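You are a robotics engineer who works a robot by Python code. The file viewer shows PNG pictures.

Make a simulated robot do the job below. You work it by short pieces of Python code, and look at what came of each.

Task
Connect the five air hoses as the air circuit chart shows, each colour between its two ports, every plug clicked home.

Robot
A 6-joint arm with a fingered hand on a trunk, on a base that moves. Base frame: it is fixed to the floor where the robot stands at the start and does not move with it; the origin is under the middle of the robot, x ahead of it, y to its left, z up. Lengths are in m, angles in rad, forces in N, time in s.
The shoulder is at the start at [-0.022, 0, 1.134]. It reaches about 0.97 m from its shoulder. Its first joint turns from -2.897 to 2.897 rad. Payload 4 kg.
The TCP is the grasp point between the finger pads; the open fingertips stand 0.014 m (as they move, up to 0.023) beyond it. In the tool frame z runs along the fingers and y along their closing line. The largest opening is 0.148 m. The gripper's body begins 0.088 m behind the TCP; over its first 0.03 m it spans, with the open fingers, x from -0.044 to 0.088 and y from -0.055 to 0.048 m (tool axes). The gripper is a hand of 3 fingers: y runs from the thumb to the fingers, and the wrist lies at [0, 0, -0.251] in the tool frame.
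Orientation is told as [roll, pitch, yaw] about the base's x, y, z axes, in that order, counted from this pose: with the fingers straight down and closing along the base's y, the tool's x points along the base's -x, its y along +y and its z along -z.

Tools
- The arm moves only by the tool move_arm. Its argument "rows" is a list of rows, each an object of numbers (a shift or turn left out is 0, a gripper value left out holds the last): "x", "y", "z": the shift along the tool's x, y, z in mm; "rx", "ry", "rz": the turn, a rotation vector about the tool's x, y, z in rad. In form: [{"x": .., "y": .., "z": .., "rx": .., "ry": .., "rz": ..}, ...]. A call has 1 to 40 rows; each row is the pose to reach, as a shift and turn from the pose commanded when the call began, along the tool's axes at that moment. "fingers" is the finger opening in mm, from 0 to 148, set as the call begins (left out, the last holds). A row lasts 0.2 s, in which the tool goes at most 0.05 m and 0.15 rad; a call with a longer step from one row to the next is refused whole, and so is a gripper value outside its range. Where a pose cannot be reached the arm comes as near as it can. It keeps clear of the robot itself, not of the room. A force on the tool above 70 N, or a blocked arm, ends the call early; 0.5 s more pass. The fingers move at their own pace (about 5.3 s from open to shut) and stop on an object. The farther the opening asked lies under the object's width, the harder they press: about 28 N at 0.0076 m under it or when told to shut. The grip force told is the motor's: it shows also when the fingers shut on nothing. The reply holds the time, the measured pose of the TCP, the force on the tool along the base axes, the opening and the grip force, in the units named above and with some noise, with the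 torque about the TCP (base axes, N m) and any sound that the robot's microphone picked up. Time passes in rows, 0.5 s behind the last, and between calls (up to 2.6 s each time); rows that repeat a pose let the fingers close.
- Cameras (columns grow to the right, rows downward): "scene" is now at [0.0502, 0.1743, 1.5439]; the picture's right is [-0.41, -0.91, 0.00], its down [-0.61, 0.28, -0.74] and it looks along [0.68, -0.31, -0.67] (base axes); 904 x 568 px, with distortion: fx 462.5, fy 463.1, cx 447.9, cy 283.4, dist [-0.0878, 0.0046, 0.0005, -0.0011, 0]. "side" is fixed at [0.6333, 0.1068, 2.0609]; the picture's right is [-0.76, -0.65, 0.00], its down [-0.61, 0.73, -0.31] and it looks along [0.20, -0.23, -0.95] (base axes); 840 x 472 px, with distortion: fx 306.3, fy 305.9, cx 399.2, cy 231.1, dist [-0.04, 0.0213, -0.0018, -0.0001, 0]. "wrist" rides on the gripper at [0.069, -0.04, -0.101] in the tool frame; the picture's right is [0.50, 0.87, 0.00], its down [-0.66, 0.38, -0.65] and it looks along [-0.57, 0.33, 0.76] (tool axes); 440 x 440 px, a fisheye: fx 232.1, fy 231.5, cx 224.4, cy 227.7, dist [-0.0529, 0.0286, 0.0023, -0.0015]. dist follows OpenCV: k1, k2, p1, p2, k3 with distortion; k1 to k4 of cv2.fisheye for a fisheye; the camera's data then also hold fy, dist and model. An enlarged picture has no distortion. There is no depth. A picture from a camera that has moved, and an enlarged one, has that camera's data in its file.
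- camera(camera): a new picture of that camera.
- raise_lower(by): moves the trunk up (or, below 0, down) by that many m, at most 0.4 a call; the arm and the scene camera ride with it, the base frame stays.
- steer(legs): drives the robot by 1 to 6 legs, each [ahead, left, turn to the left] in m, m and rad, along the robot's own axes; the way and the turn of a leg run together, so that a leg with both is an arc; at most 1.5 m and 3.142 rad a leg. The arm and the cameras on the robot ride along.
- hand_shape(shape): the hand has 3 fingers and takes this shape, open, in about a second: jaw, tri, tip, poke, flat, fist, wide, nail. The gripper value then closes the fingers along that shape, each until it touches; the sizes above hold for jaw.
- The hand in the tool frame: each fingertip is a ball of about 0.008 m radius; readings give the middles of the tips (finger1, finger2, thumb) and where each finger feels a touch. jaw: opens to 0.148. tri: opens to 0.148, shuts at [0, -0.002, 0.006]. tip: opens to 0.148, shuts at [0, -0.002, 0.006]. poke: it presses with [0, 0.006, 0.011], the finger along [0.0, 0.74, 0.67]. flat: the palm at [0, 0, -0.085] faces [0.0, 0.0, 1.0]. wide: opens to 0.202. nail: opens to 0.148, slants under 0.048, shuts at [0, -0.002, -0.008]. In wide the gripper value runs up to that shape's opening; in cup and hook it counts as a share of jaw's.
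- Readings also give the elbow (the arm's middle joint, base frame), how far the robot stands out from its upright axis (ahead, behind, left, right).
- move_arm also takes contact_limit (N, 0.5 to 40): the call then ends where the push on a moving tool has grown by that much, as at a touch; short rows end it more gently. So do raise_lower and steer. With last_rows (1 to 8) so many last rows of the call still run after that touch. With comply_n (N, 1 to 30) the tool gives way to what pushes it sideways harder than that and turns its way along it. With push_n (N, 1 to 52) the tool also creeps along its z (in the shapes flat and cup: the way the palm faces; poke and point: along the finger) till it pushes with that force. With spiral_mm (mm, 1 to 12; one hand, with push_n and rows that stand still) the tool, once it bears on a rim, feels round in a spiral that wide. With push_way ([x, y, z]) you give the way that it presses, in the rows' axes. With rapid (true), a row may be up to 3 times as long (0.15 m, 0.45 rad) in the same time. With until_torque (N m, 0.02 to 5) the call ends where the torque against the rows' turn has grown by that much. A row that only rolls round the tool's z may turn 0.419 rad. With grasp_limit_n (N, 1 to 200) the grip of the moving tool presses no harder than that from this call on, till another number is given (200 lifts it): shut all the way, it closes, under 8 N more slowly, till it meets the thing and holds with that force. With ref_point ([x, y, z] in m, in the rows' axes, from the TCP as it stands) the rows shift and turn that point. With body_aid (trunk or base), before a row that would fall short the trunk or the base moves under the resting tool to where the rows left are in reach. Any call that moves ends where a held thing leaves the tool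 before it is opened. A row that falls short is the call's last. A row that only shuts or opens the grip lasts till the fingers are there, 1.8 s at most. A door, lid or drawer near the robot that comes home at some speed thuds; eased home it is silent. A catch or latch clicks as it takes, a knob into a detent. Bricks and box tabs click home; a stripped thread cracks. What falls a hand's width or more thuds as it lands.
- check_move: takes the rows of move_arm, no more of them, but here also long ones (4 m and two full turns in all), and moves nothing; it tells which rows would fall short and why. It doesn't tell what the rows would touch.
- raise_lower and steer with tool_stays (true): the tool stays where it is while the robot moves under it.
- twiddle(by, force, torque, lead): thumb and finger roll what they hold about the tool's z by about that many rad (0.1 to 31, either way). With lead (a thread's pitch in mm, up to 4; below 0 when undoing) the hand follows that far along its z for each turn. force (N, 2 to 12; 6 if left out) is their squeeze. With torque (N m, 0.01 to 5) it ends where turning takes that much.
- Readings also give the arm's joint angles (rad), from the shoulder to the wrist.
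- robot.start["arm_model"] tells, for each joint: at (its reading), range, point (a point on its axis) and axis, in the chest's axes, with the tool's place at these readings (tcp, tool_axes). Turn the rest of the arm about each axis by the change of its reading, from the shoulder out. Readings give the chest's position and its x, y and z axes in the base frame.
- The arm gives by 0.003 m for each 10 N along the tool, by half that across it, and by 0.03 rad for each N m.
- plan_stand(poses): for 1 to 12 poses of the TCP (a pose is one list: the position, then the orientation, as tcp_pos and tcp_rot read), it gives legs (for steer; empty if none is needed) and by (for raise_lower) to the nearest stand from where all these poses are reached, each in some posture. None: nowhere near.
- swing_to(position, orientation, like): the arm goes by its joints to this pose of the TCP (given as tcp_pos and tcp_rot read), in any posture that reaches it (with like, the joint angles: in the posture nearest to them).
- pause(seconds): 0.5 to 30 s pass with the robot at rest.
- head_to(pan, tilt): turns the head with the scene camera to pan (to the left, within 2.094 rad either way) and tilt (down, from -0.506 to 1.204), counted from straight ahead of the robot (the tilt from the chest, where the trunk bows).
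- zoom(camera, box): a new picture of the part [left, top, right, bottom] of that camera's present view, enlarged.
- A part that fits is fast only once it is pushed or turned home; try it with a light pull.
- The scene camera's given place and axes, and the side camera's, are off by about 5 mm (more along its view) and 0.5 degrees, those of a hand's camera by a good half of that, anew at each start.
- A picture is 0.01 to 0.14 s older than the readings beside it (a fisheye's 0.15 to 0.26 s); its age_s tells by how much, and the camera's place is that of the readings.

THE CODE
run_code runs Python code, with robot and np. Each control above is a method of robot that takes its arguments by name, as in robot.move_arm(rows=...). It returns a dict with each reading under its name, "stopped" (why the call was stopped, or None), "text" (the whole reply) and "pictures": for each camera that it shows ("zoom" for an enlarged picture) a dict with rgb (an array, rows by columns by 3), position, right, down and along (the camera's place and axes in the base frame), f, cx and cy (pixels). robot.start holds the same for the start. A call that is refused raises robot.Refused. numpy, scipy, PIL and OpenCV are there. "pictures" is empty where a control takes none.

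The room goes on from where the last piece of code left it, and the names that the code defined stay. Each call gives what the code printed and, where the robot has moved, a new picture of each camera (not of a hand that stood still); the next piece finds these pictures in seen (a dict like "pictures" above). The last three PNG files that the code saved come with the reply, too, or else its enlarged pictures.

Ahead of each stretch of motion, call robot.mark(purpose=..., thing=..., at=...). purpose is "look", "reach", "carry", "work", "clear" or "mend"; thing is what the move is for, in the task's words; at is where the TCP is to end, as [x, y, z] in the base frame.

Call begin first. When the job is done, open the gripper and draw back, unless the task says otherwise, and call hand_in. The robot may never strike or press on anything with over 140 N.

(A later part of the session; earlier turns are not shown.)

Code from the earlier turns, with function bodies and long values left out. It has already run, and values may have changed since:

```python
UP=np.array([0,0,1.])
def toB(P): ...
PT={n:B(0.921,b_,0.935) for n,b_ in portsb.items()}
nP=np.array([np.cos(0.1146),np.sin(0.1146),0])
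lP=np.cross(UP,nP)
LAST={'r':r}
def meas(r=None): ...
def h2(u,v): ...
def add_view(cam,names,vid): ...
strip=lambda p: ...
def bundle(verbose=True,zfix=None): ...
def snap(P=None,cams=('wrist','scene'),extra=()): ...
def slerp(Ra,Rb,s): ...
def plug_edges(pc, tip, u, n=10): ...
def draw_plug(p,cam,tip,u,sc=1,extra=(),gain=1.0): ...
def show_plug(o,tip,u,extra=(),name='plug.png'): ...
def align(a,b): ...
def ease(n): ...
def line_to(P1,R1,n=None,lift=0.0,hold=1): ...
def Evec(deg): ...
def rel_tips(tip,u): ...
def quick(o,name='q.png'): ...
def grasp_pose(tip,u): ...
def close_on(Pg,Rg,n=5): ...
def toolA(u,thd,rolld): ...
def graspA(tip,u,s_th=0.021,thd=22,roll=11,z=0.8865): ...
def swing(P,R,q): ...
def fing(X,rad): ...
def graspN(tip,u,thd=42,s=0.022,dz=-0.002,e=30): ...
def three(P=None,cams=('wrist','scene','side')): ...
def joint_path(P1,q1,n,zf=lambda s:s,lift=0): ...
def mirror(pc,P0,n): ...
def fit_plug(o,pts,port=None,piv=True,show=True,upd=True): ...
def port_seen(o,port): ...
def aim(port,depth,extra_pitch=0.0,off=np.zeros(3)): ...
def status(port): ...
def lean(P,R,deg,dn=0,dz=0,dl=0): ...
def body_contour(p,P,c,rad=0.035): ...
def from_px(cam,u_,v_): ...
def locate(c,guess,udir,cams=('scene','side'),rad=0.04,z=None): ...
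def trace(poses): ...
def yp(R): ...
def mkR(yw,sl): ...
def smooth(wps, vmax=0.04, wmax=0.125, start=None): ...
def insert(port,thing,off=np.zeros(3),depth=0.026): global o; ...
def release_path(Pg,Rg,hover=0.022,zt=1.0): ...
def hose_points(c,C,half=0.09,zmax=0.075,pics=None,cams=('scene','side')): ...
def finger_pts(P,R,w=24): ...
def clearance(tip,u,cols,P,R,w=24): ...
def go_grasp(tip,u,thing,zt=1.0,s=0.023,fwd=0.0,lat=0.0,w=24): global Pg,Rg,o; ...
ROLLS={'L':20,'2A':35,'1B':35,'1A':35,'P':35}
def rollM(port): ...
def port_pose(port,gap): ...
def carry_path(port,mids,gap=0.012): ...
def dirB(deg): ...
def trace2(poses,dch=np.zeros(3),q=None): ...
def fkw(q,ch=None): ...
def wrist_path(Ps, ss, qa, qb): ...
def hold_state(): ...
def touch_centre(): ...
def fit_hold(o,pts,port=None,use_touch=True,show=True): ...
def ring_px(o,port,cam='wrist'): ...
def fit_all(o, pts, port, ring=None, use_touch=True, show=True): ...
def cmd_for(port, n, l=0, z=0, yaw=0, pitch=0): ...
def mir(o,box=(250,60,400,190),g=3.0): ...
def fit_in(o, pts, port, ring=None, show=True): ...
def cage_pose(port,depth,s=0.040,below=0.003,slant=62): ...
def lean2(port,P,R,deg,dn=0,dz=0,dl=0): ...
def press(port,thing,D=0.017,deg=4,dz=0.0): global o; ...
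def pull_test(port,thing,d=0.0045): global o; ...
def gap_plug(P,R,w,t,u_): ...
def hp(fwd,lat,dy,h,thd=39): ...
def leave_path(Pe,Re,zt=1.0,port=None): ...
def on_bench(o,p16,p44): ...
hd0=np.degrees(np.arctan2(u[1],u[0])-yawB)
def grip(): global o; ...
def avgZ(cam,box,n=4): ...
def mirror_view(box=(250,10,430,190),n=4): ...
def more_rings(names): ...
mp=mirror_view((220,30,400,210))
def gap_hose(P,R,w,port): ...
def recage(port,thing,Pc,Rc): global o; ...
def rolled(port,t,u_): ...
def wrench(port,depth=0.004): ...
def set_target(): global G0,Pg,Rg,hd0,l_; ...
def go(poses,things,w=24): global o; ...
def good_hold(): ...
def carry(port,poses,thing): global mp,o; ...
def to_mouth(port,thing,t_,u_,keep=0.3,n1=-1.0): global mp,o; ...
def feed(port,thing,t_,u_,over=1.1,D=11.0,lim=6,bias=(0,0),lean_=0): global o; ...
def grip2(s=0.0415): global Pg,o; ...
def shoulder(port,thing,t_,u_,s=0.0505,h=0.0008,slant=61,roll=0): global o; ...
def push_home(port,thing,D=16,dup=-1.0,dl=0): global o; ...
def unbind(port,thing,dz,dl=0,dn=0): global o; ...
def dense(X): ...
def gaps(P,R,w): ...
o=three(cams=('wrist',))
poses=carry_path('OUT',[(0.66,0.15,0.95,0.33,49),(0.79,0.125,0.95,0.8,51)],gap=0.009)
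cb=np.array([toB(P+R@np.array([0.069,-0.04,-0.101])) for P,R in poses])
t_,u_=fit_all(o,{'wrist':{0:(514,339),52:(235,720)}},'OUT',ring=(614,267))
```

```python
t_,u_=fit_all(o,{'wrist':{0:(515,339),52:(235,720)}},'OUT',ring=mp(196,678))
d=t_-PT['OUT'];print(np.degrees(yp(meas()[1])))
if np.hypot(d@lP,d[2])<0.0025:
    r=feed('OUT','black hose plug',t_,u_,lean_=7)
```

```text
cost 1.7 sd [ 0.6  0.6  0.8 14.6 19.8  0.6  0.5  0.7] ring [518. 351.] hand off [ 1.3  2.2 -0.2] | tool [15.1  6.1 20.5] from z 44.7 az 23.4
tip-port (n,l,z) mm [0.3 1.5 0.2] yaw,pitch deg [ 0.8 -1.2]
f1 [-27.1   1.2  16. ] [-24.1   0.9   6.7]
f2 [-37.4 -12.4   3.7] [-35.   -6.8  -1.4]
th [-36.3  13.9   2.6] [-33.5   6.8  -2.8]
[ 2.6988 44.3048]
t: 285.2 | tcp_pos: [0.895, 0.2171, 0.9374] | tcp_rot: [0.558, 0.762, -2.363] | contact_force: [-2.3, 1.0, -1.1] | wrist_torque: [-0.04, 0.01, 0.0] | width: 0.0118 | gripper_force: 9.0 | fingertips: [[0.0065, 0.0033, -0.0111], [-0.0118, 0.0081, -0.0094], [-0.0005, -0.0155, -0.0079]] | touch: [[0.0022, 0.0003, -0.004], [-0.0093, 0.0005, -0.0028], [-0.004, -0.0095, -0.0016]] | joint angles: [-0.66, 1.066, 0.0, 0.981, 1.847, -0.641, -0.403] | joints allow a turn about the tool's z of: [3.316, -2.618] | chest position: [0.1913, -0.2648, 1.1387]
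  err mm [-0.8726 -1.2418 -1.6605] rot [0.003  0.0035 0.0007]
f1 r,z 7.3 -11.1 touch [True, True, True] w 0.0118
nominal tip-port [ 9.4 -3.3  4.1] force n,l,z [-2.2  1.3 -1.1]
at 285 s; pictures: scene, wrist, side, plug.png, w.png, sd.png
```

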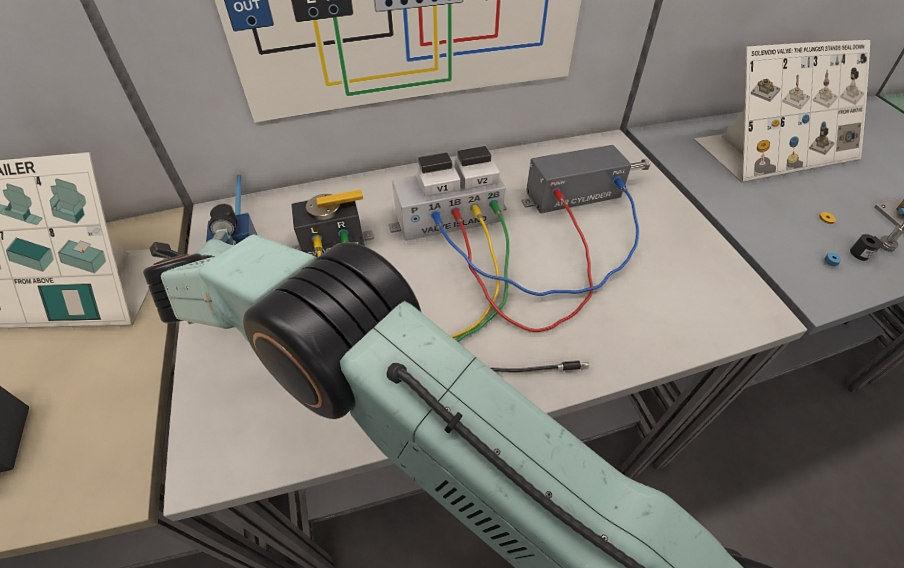

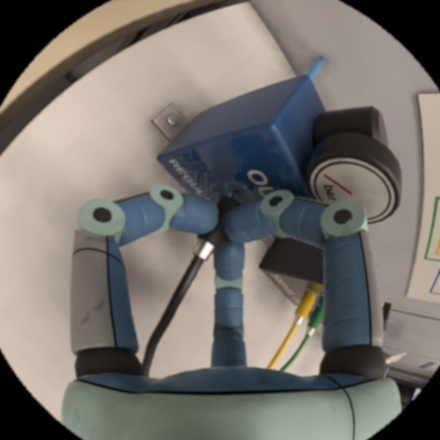

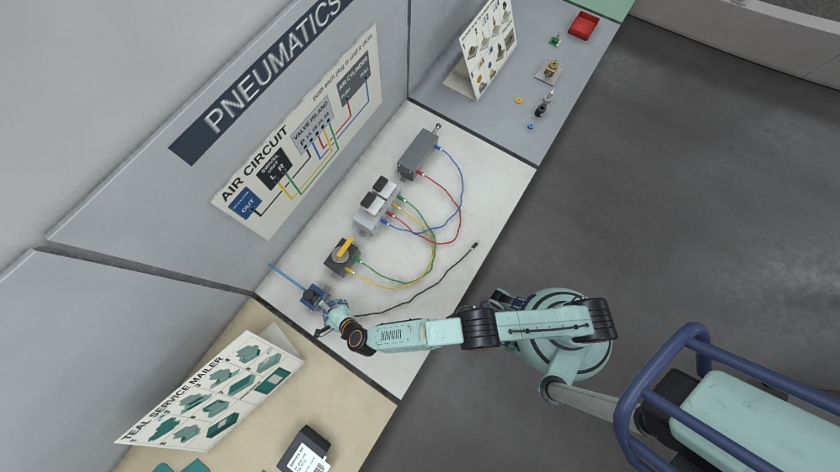

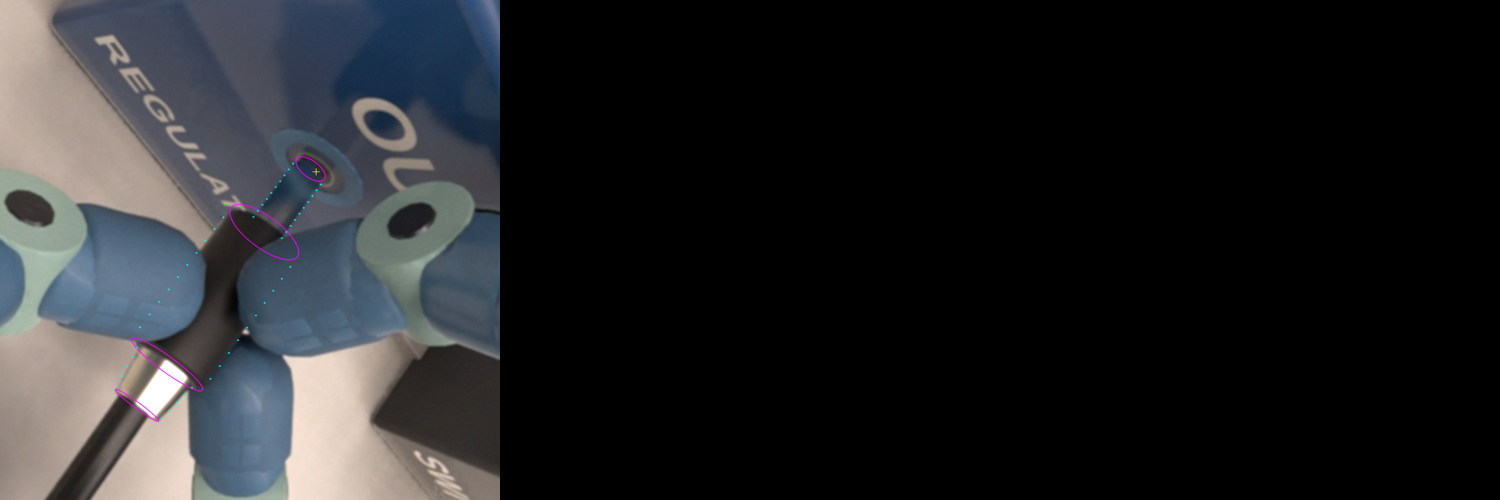

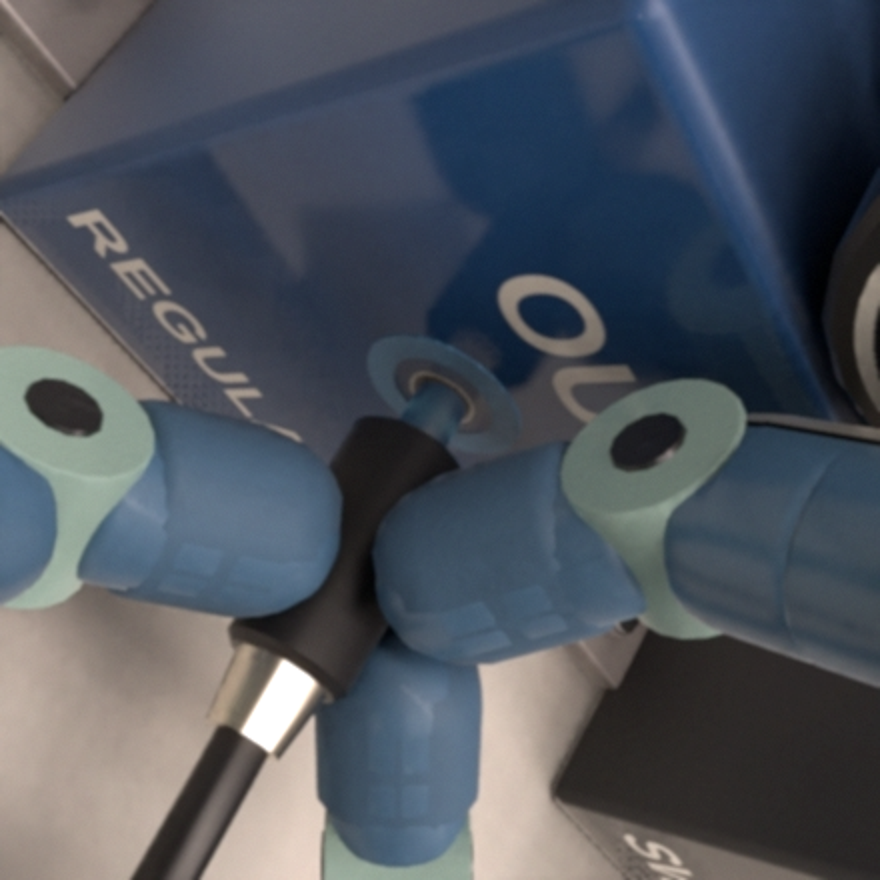

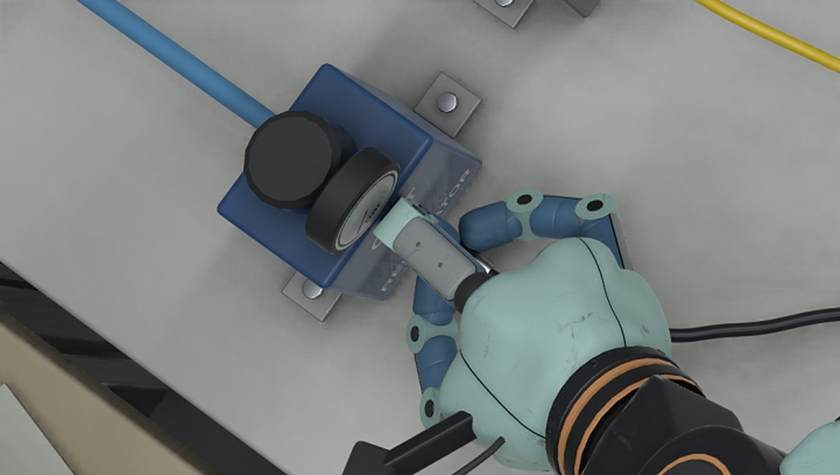

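```python
t_,u_=fit_in(o,{'wrist':{16:(408,444),52:(243,737)}},'OUT',ring=(442,399))
dep=(t_-PT['OUT'])@nP;print(dep)
if dep>0.0065:
    shoulder('OUT','black hose plug',t_,u_,h=0.001,slant=60,roll=0)
```

```text
cost 10.3 depth mm 8.9 yaw,pitch [ 2.2 -0.3] hand off [-0.6  1.7 -2. ] from z 38.0 az 18.9
f1 [-30.7  -0.3  14.4] [-28.2  -0.    5.9]
f2 [-39.1 -12.5   2.5] [-33.9  -5.2  -2.7]
th [-36.   13.4   0.3] [-31.9   6.   -3.6]
0.008938147616857852
shift n,l,up [-14.9   1.3   0.1]
rows 5 ok True q end [-0.67  1.02  0.    1.19  1.38 -0.63  0.02] max dq [0.01 0.02 0.   0.07 0.14 0.01 0.13] q5 -0.64 -0.62 step 0.006 0.048
t: 286.7 | tcp_pos: [0.8801, 0.217, 0.9381] | tcp_rot: [0.718, 0.845, -2.169] | contact_force: [0.4, 0.9, -0.4] | wrist_torque: [0.0, -0.01, -0.01] | width: 0.019 | gripper_force: 0.1 | fingertips: [[0.0149, 0.0079, -0.0092], [-0.0147, 0.0087, -0.0088], [0.0007, -0.0165, -0.0079]] | joint angles: [-0.675, 1.019, 0.0, 1.183, 1.393, -0.639, 0.003] | joints allow a turn about the tool's z of: [2.967, -2.967] | chest position: [0.1915, -0.2649, 1.1387]
  err mm [-0.8169 -0.9032 -1.0255] rot [-0.0016  0.0031 -0.0012]
t: 288.5 | tcp_pos: [0.8789, 0.2176, 0.9375] | tcp_rot: [0.718, 0.844, -2.172] | contact_force: [-2.9, -0.8, 0.1] | mean force: [-1.65, -0.24, 0.05] | wrist_torque: [-0.01, 0.04, 0.0] | width: 0.0056 | gripper_force: 9.6 | fingertips: [[0.0046, 0.0015, -0.0113], [-0.011, 0.009, -0.0069], [-0.0009, -0.0117, -0.0079]] | touch: [[-0.0016, 0.0001, -0.0032], [-0.0082, 0.0016, 0.0002], [-0.0042, -0.007, -0.0012]] | joint angles: [-0.677, 1.018, 0.0, 1.185, 1.395, -0.639, 0.003] | joints allow a turn about the tool's z of: [2.967, -2.967] | chest position: [0.1912, -0.2649, 1.1387]
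  err mm [-1.9372 -0.1649 -1.6255] rot [-0.0024  0.0037 -0.0042]
nominal tip-port [-6.6  2.9  5.6] force n,l,z [-1.7 -0.   0. ]
 rolled f1 [-49.6   3.3  11.8] [-45.7   1.2   2.5]
 rolled f2 [-51.3 -11.    1.2] [-45.4  -3.5  -3.5]
 rolled th [-51.9  12.    0.2] [-46.6   6.1  -3.5]
at 289 s; pictures: scene, wrist, side, plug.png, w.png, sd.png
```

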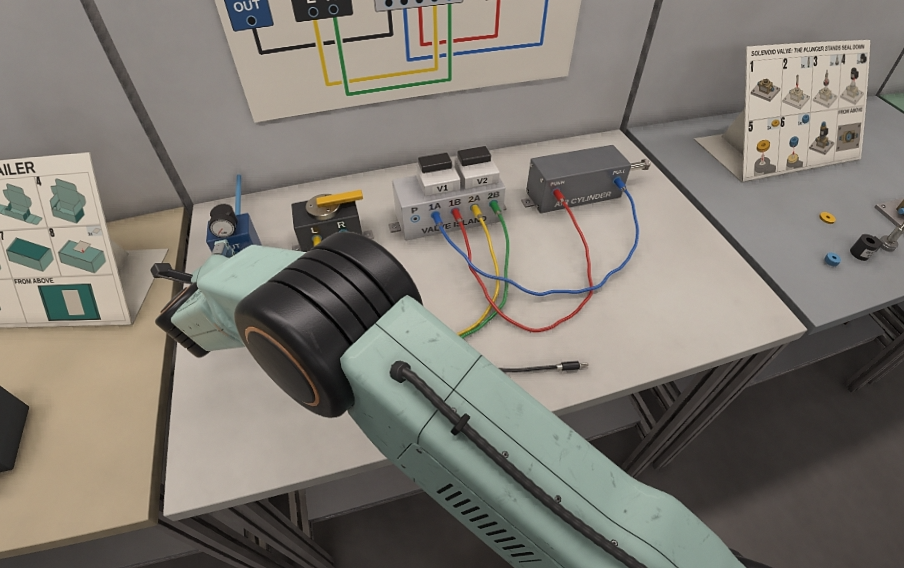

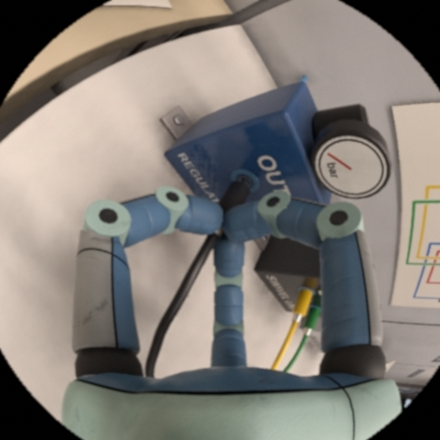

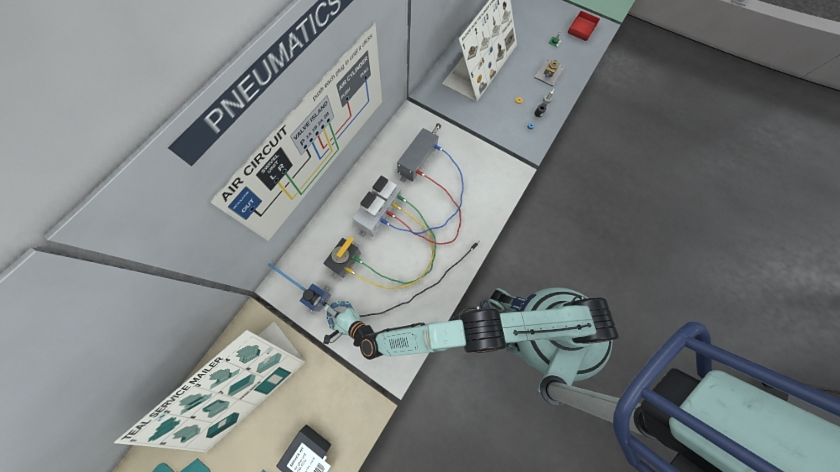

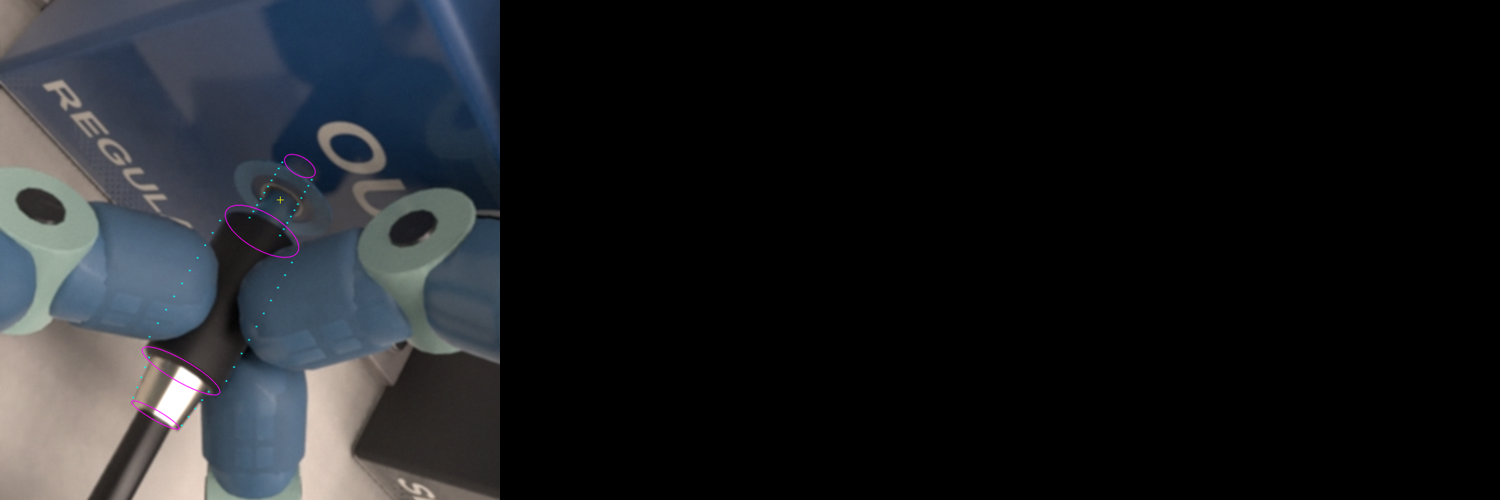

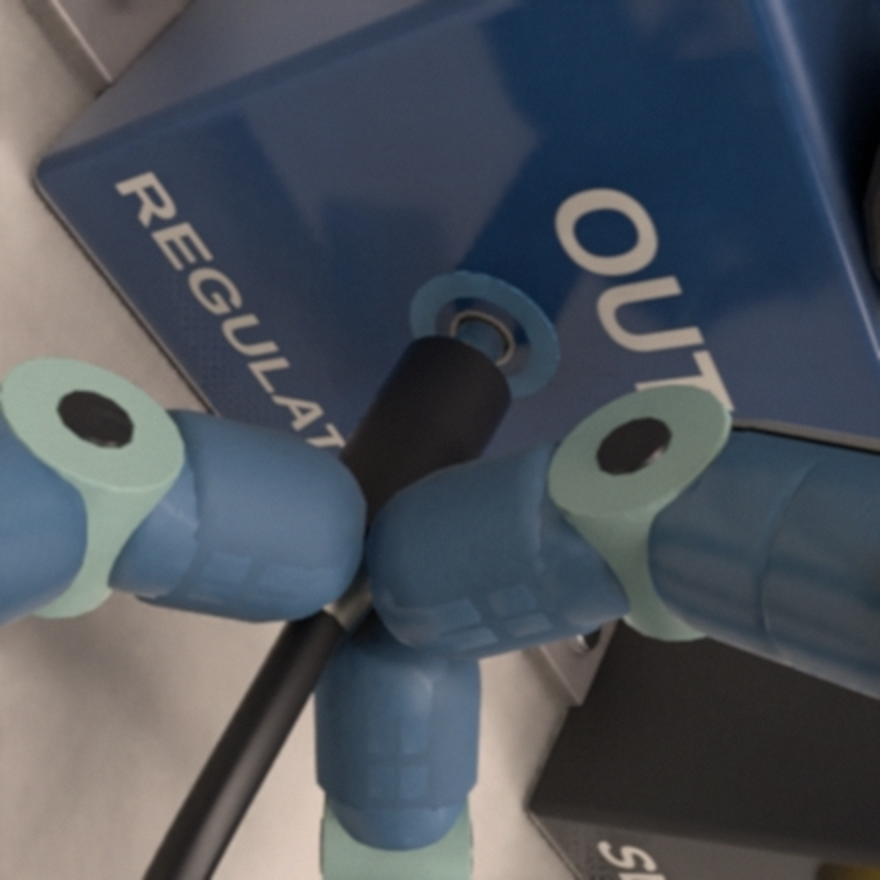

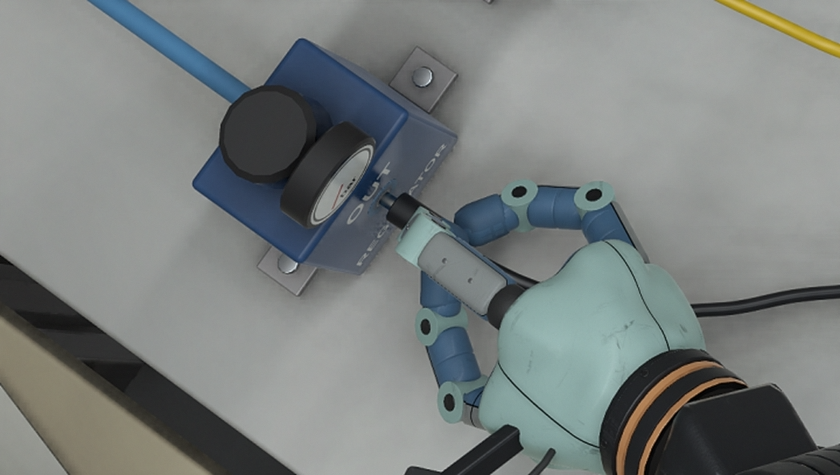

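```python
ok=push_home('OUT','black hose plug',dup=0.5,dl=-0.5)
print(ok)
```

```text
t: 289.9 | tcp_pos: [0.8873, 0.2194, 0.9381] | tcp_rot: [0.716, 0.839, -2.173] | contact_force: [-21.3, -3.5, 1.6] | wrist_torque: [-0.03, 0.1, 0.0] | width: 0.0079 | gripper_force: 10.6 | fingertips: [[0.0035, 0.0024, -0.0117], [-0.0115, 0.0067, -0.0081], [-0.0002, -0.0132, -0.0077]] | touch: [[-0.0022, -0.001, -0.0056], [-0.0079, 0.0018, -0.0015], [-0.0034, -0.0071, -0.0017]] | joint angles: [-0.667, 1.04, 0.0, 1.134, 1.433, -0.623, -0.051] | joints allow a turn about the tool's z of: [2.967, -2.967] | chest position: [0.1889, -0.2674, 1.138] | heard: snap
  err mm [-9.3806  1.1955 -0.3876] rot [-0.0058  0.0076 -0.0037]
nominal tip-port [1.9 3.8 6. ] force n,l,z [-21.6  -1.    1.6]
 rolled f1 [-48.7   1.3  12.2] [-46.8   1.3   3.4]
 rolled f2 [-51.1 -10.    1.1] [-45.1  -4.   -1.7]
 rolled th [-50.8  12.9   0.6] [-45.5   5.9  -2.2]
moment about the pin (n,l,z) [-0.01  0.09  0.06]
SNAP True
t: 290.7 | tcp_pos: [0.8851, 0.217, 0.9374] | tcp_rot: [0.72, 0.846, -2.172] | contact_force: [4.5, 2.0, 1.6] | wrist_torque: [0.06, -0.06, -0.01] | width: 0.005 | gripper_force: 10.0 | fingertips: [[0.0042, 0.002, -0.0122], [-0.0095, 0.007, -0.0072], [0.0, -0.0123, -0.0072]] | touch: [[-0.0003, -0.0016, -0.0048], [-0.0074, 0.0015, -0.0009], [-0.0025, -0.007, -0.0018]] | joint angles: [-0.672, 1.028, 0.0, 1.168, 1.398, -0.635, -0.005] | joints allow a turn about the tool's z of: [2.967, -2.967] | chest position: [0.1922, -0.2663, 1.1375]
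  err mm [ 2.0357 -0.9875 -1.0876] rot [-0.0015  0.0015 -0.0057]
nominal tip-port [-0.5  1.6  5.5] force n,l,z [4.7 1.5 1.6]
True
at 291 s; pictures: scene, wrist, side, w.png, sd.png
```

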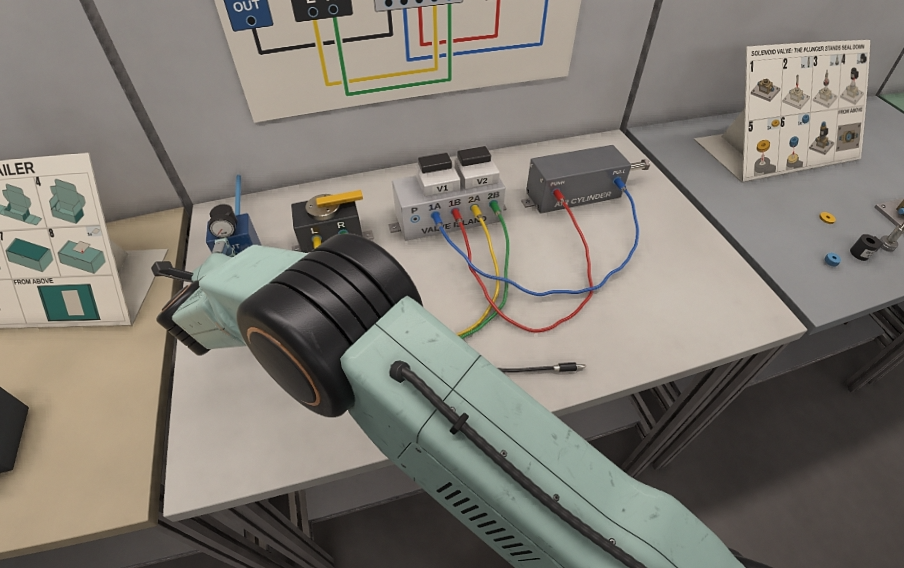

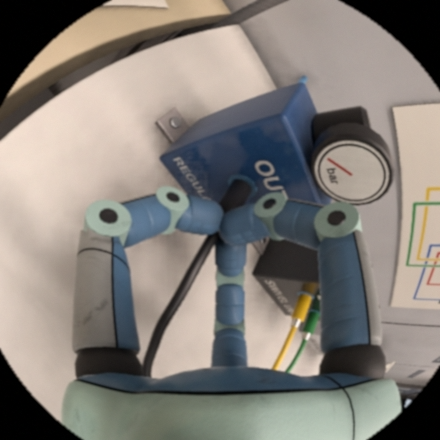

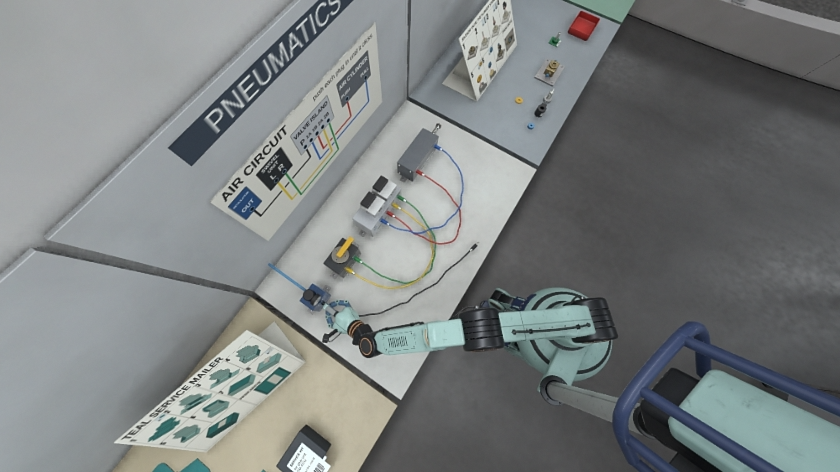

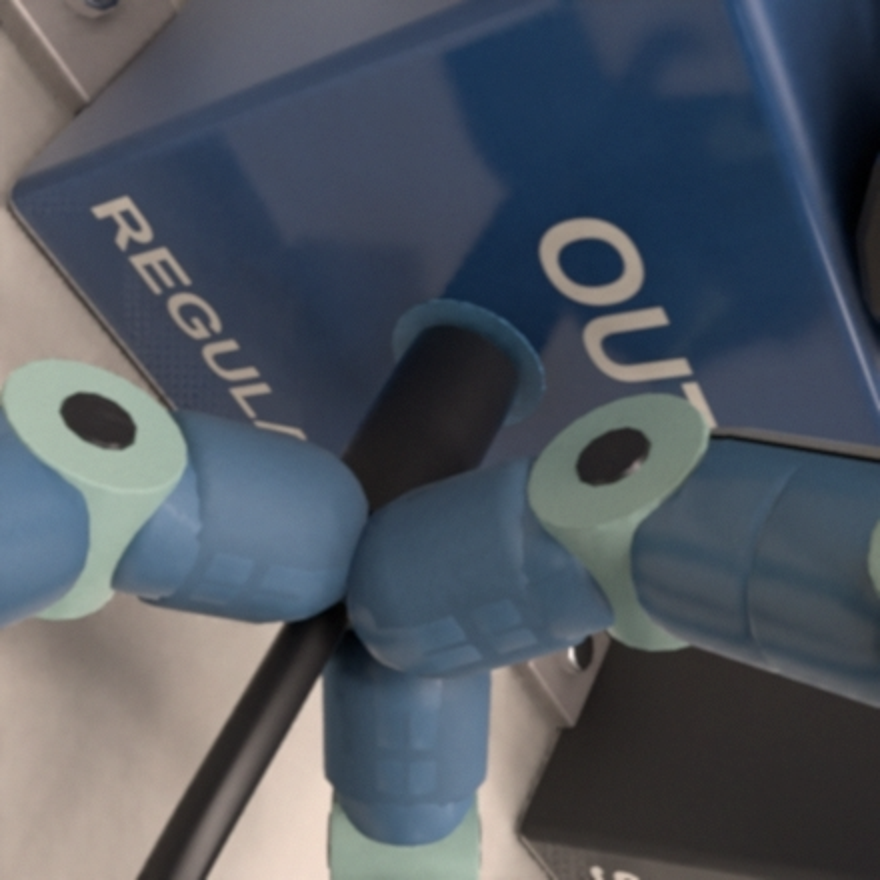

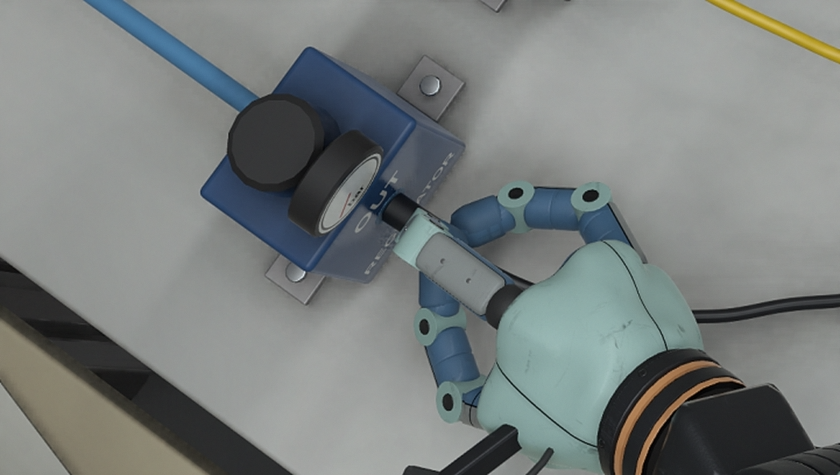

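```python
tip,u=locate('k',from_px('scene',569,367),dirB(-95));set_target();print(toB(tip),hd0)
H=clearance(tip,u,['r','g','y','k'],*hp(0,0,0,0))
poses=leave_path(*hp(-1,0,0,22),port='OUT',zt=0.99)+[hp(-1,0,0,h) for h in (13,7,3.5,2.5)]
print(trace(poses))
```

```text
scene [ 0.5687 -0.3869  0.8868] dir deg -103.4 fit mm 0.23
side [ 0.569  -0.3871  0.8868] dir deg -102.3 fit mm 0.16
[ 0.5623 -0.4163  0.8868] -102.7532682566713
r [(-80, [80.0, -4.0]), (-65, [76.0, -3.0]), (-50, [77.0, -3.0]), (-35, [83.0, -3.0]), (-20, [92.0, -3.0])]
g none
y none
k f1 gap mm 0.2 finger [-16.  -0.  19.] hose [-24.  -3.  14.]
k f2 gap mm 3.8 finger [-40. -18.  -0.] hose [-40.  -5.   5.]
k th gap mm 2.6 finger [-40.  18.  -0.] hose [-36.   6.  -3.]
k [(-110, [1.0, -4.0]), (-65, [-71.0, 13.0]), (-50, [-87.0, 6.0]), (-35, [-72.0, 7.0]), (-20, [-75.0, 9.0]), (-5, [-81.0, 10.0]), (10, [-78.0, 12.0])]
rows 28 ok True q end [-0.13  0.56  0.    2.11  2.22 -0.86  0.63] max dq [0.09 0.06 0.   0.07 0.12 0.09 0.09] q5 -1.22 -0.63 step 0.039 0.121
True
at 291 s; pictures: loc.png
```

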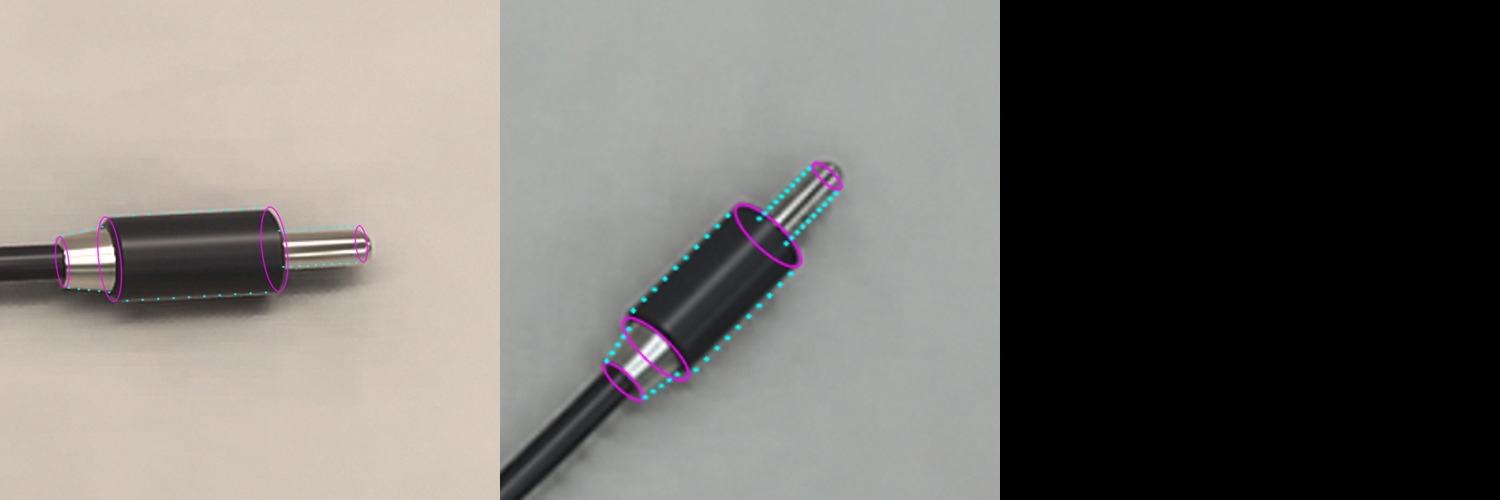

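```python
go(poses,('black hose plug','other black hose plug'))
```

```text
t: 294.0 | tcp_pos: [0.8509, 0.2128, 0.9783] | tcp_rot: [0.677, 0.814, -2.292] | contact_force: [0.7, -0.4, 0.0] | wrist_torque: [0.0, 0.0, 0.02] | width: 0.024 | gripper_force: 0.0 | fingertips: [[0.0176, 0.0097, -0.0081], [-0.0176, 0.0099, -0.0074], [0.0004, -0.0204, -0.0084]] | joint angles: [-0.726, 0.918, 0.0, 1.246, 1.587, -0.728, -0.108] | joints allow a turn about the tool's z of: [2.967, -2.793] | chest position: [0.1917, -0.2664, 1.1375]
  err mm [ 0.1353  0.2376 -0.9741] rot [-0.0065  0.0015  0.    ]
t: 298.7 | tcp_pos: [0.6103, -0.3177, 0.8924] | tcp_rot: [0.384, 0.575, 2.105] | contact_force: [0.4, -0.9, 0.0] | wrist_torque: [0.03, 0.02, -0.04] | width: 0.024 | gripper_force: 0.1 | fingertips: [[0.0176, 0.0097, -0.0081], [-0.0176, 0.0099, -0.0074], [0.0004, -0.0204, -0.0084]] | joint angles: [-0.124, 0.565, 0.0, 2.114, 2.22, -0.859, 0.625] | joints allow a turn about the tool's z of: [2.269, -3.491] | chest position: [0.1917, -0.2664, 1.1375]
  err mm [-0.439  -0.095   1.3018] rot [ 0.0015  0.0002 -0.0008]
f1 [-18.5  -0.   24.5] None
f2 [-41.7 -17.8   4.9] None
th [-42.   17.5   5.9] None
at 299 s; pictures: scene, wrist, side, w.png, plug.png
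```

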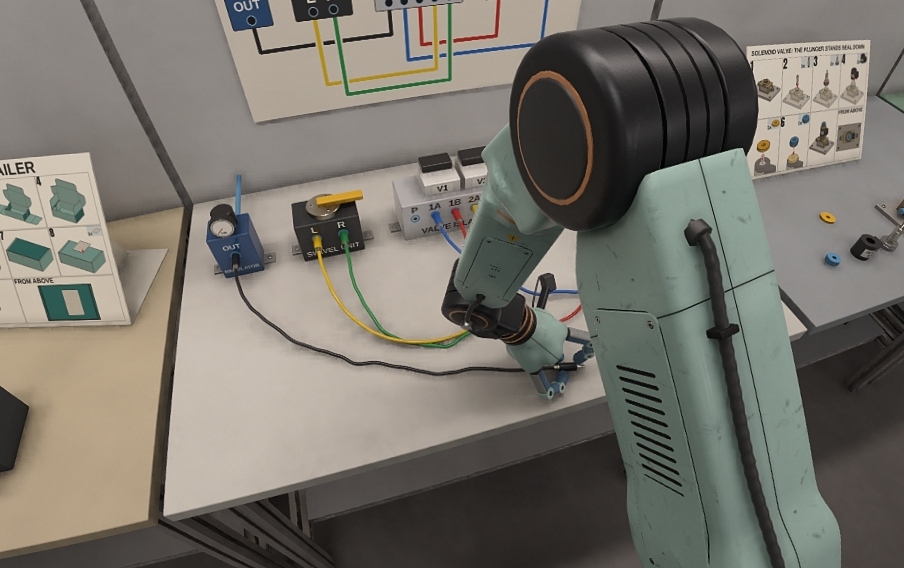

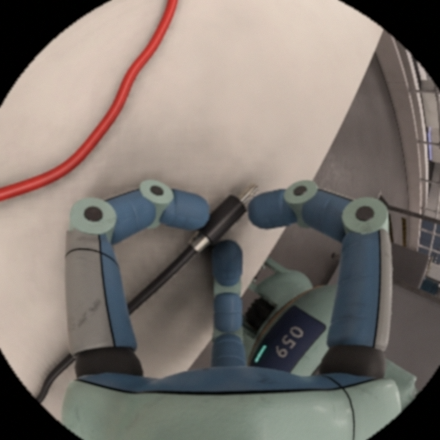

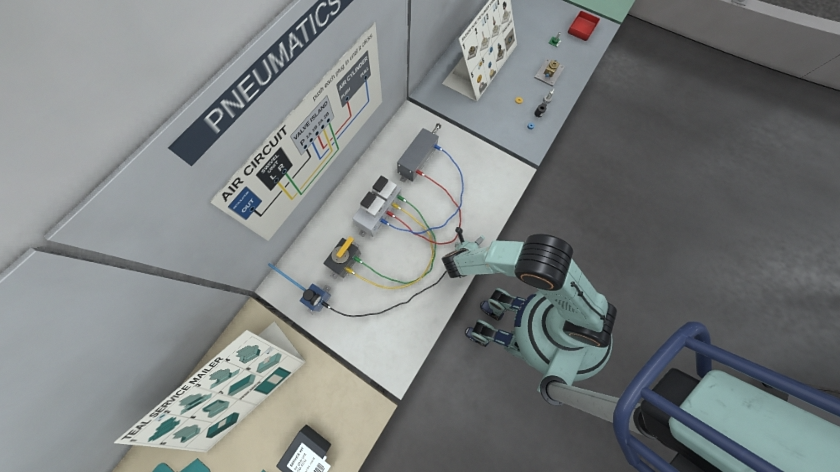

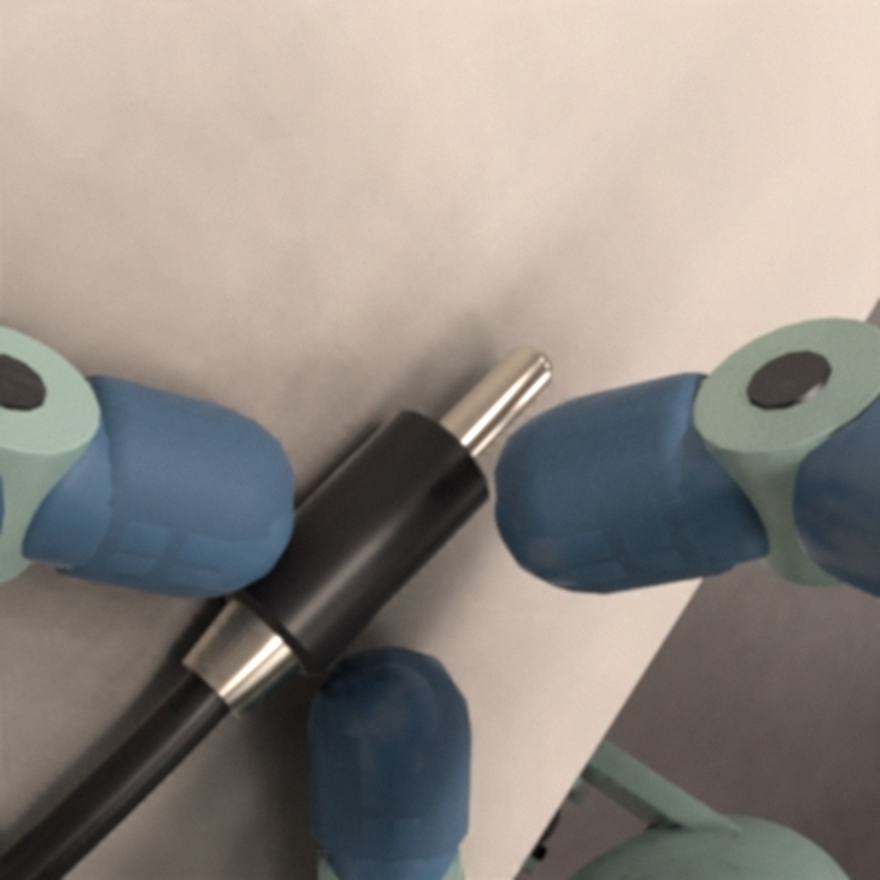

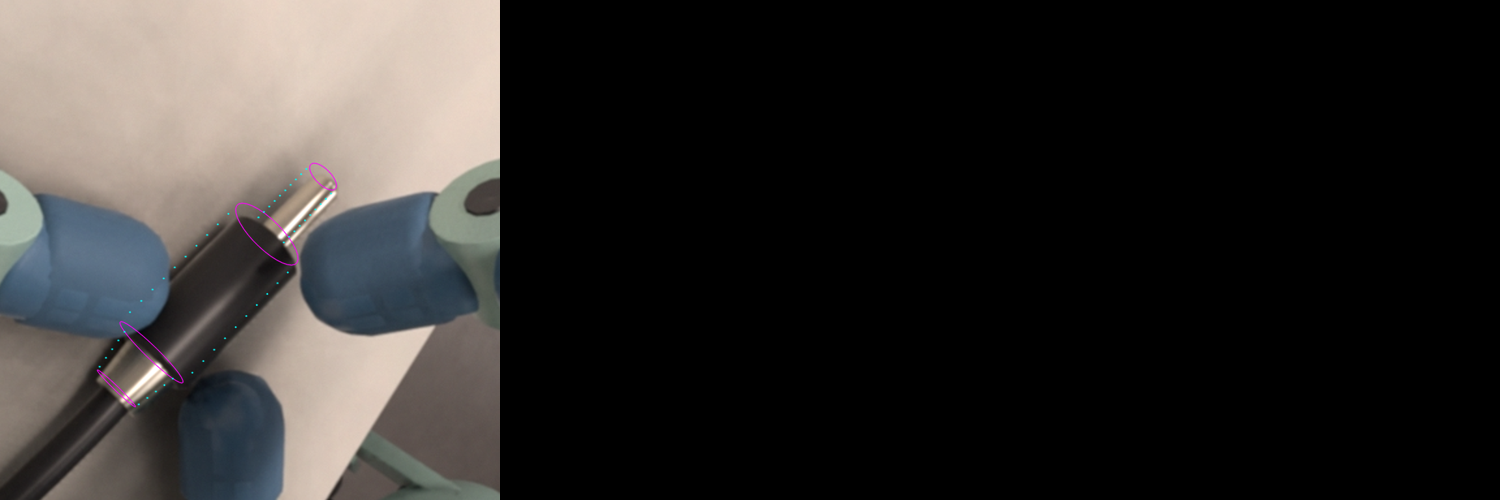

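```python
tip,u=on_bench(o,(445,451),(272,631)); l_=np.cross(UP,u)
Pm,Rm=meas();ft=np.array(LAST['r']['fingertips']);mid=Pm+Rm@(ft[1]+ft[2])/2
sh=tip-0.042*u-mid;print(sh@u*1000,sh@l_*1000)
if abs(sh@u)<0.005 and abs(sh@l_)<0.004:
    grip2(s=0.042);print(good_hold())
    ROLLS['P']=14
    poses=carry_path('P',[(0.66,-0.33,0.96,0.33,46),(0.79,-0.225,0.96,0.8,48)],gap=0.009);print(trace(poses))
```

```text
tip [ 0.5611 -0.4156  0.8868] len 27.7 heading -102.4 hand -102.8
f1 [-18.    1.4  24.5] None
f2 [-41.3 -16.2   4.9] None
th [-41.3  19.    5.9] None
-0.6666381847601681 -1.4126984496585806
shift -0.7 -1.4
t: 300.6 | tcp_pos: [0.6093, -0.3176, 0.8879] | tcp_rot: [0.379, 0.574, 2.104] | contact_force: [2.0, 0.1, 7.8] | mean force: [1.64, 0.08, 8.81] | wrist_torque: [0.09, -0.07, -0.04] | width: 0.012 | gripper_force: 6.8 | fingertips: [[0.008, 0.0053, -0.0108], [-0.0122, 0.0087, -0.0083], [0.0002, -0.0148, -0.0088]] | touch: [[0.0028, 0.0027, -0.0038], [-0.0094, 0.0032, -0.0014], [-0.0051, -0.0087, -0.0032]] | joint angles: [-0.124, 0.569, 0.0, 2.121, 2.213, -0.85, 0.641] | joints allow a turn about the tool's z of: [2.269, -3.665] | chest position: [0.1916, -0.2655, 1.1381]
  err mm [0.0377 0.1445 1.8018] rot [ 0.0045 -0.0029  0.001 ]
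f1 [-27.8  -0.6  15.5] [-28.   -0.9   6.4]
f2 [-38.7 -13.5   3.7] [-34.6  -7.4  -1.9]
th [-39.6  13.    3.5] [-37.4   5.1  -1.9]
f1 r,z 9.6 -10.8 touch [True, True, True] w 0.012
True
rows 24 ok True q end [-0.19  0.7   0.    1.69  1.17 -0.36 -0.14] max dq [0.05 0.05 0.   0.07 0.11 0.09 0.05] q5 -0.96 -0.36 step 0.027 0.11
True
at 301 s; pictures: scene, wrist, side, plug.png, w.png
```

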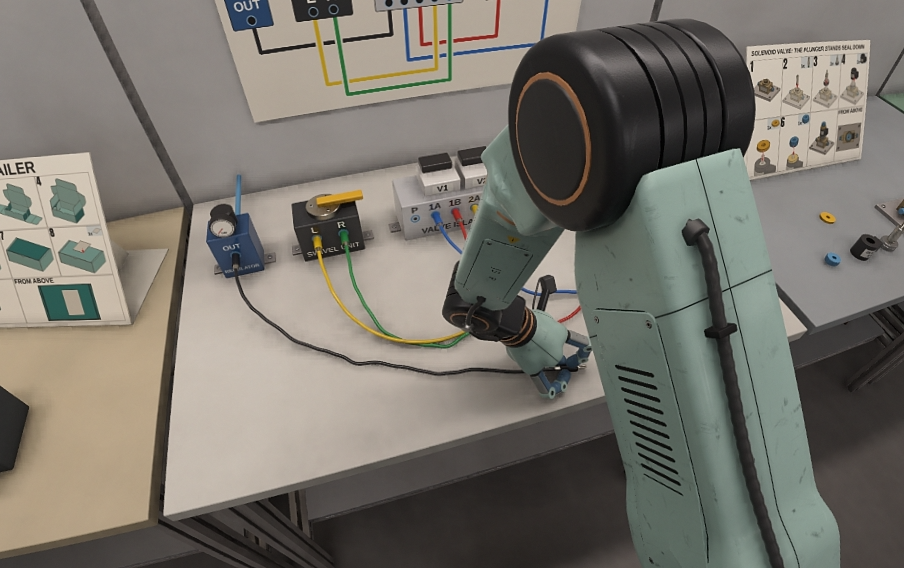

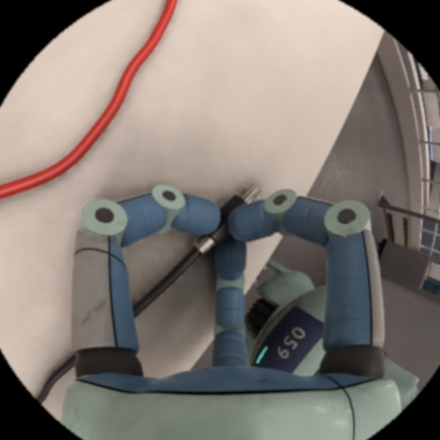

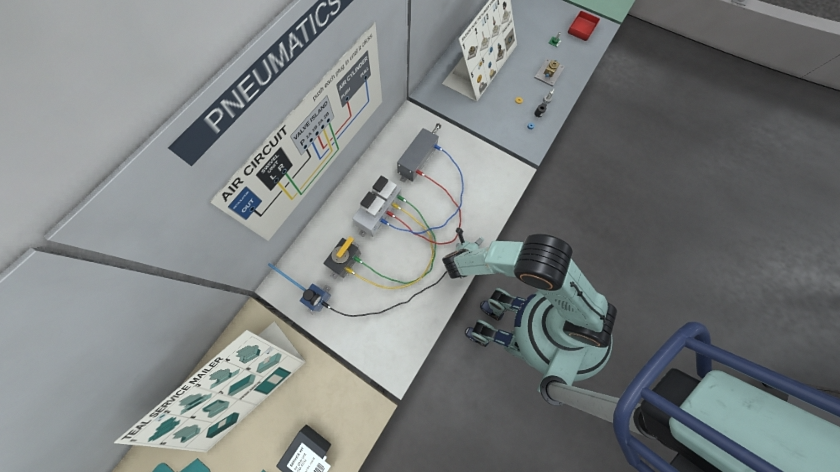

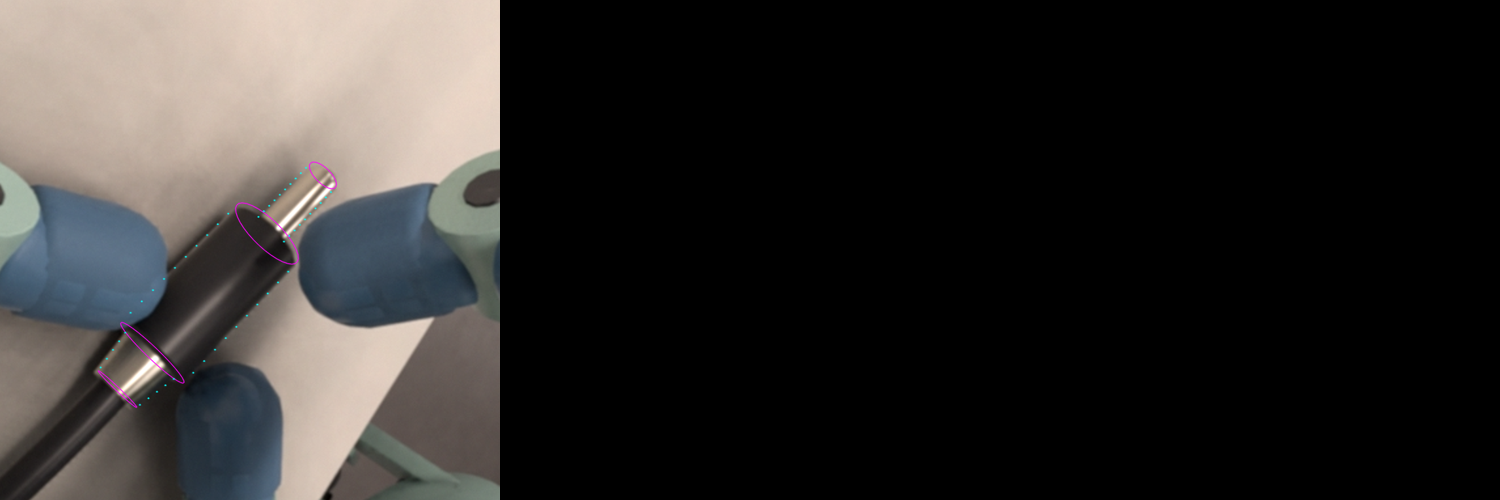

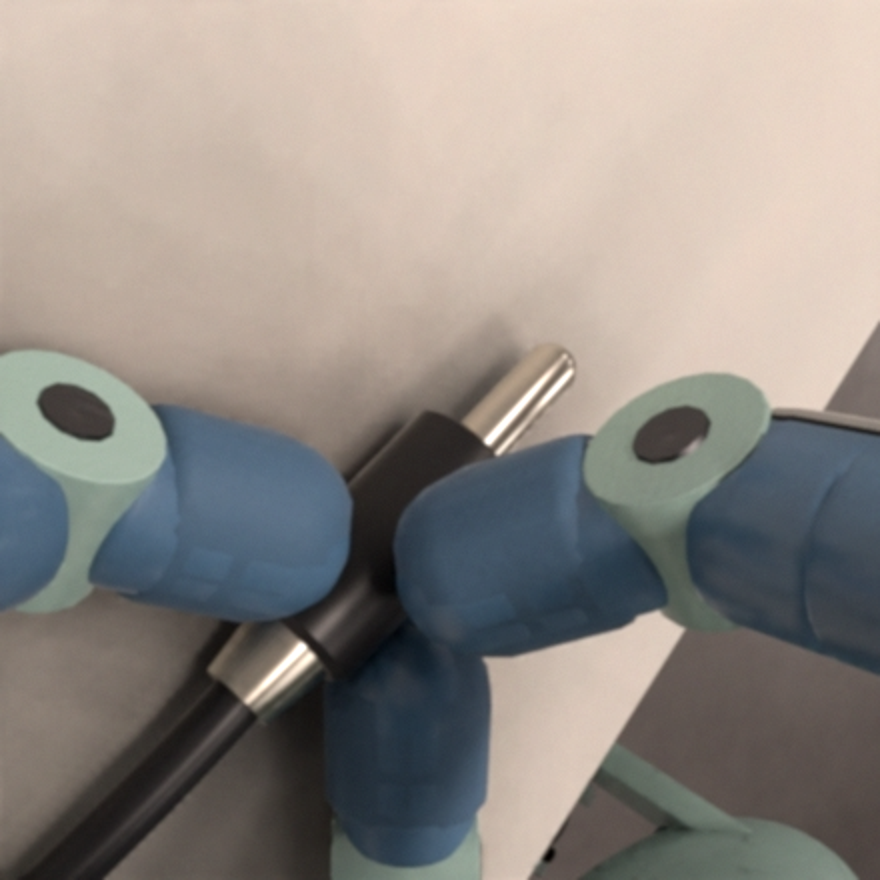

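```python
poses=carry_path('P',[(0.665,-0.345,0.972,0.30,46),(0.795,-0.25,0.968,0.75,48)],gap=0.008);assert trace(poses)
r=carry('P',poses,'other black hose plug')
```

```text
rows 24 ok True q end [-0.19  0.7   0.    1.69  1.17 -0.36 -0.14] max dq [0.03 0.04 0.   0.06 0.12 0.08 0.06] q5 -0.98 -0.36 step 0.024 0.109
t: 305.7 | tcp_pos: [0.9123, -0.121, 0.9347] | tcp_rot: [0.685, 0.495, -2.227] | contact_force: [-0.5, -0.3, 0.2] | wrist_torque: [-0.02, -0.02, 0.01] | width: 0.0112 | gripper_force: 6.3 | fingertips: [[0.0091, 0.0043, -0.0087], [-0.0135, 0.0083, -0.0086], [0.0002, -0.0148, -0.0088]] | touch: [[0.0025, 0.0031, -0.0018], [-0.0108, 0.0031, -0.0036], [-0.0044, -0.0093, -0.0043]] | joint angles: [-0.194, 0.7, 0.0, 1.688, 1.187, -0.365, -0.161] | joints allow a turn about the tool's z of: [3.142, -2.793] | chest position: [0.1917, -0.2657, 1.1381]
  err mm [ 0.193  -0.522  -0.8116] rot [-0.0026  0.0021 -0.0001]
f1 r,z 10.0 -8.7 touch [True, True, True] w 0.0112
at 306 s; pictures: scene, wrist, side, w.png, sd.png, m.png
```

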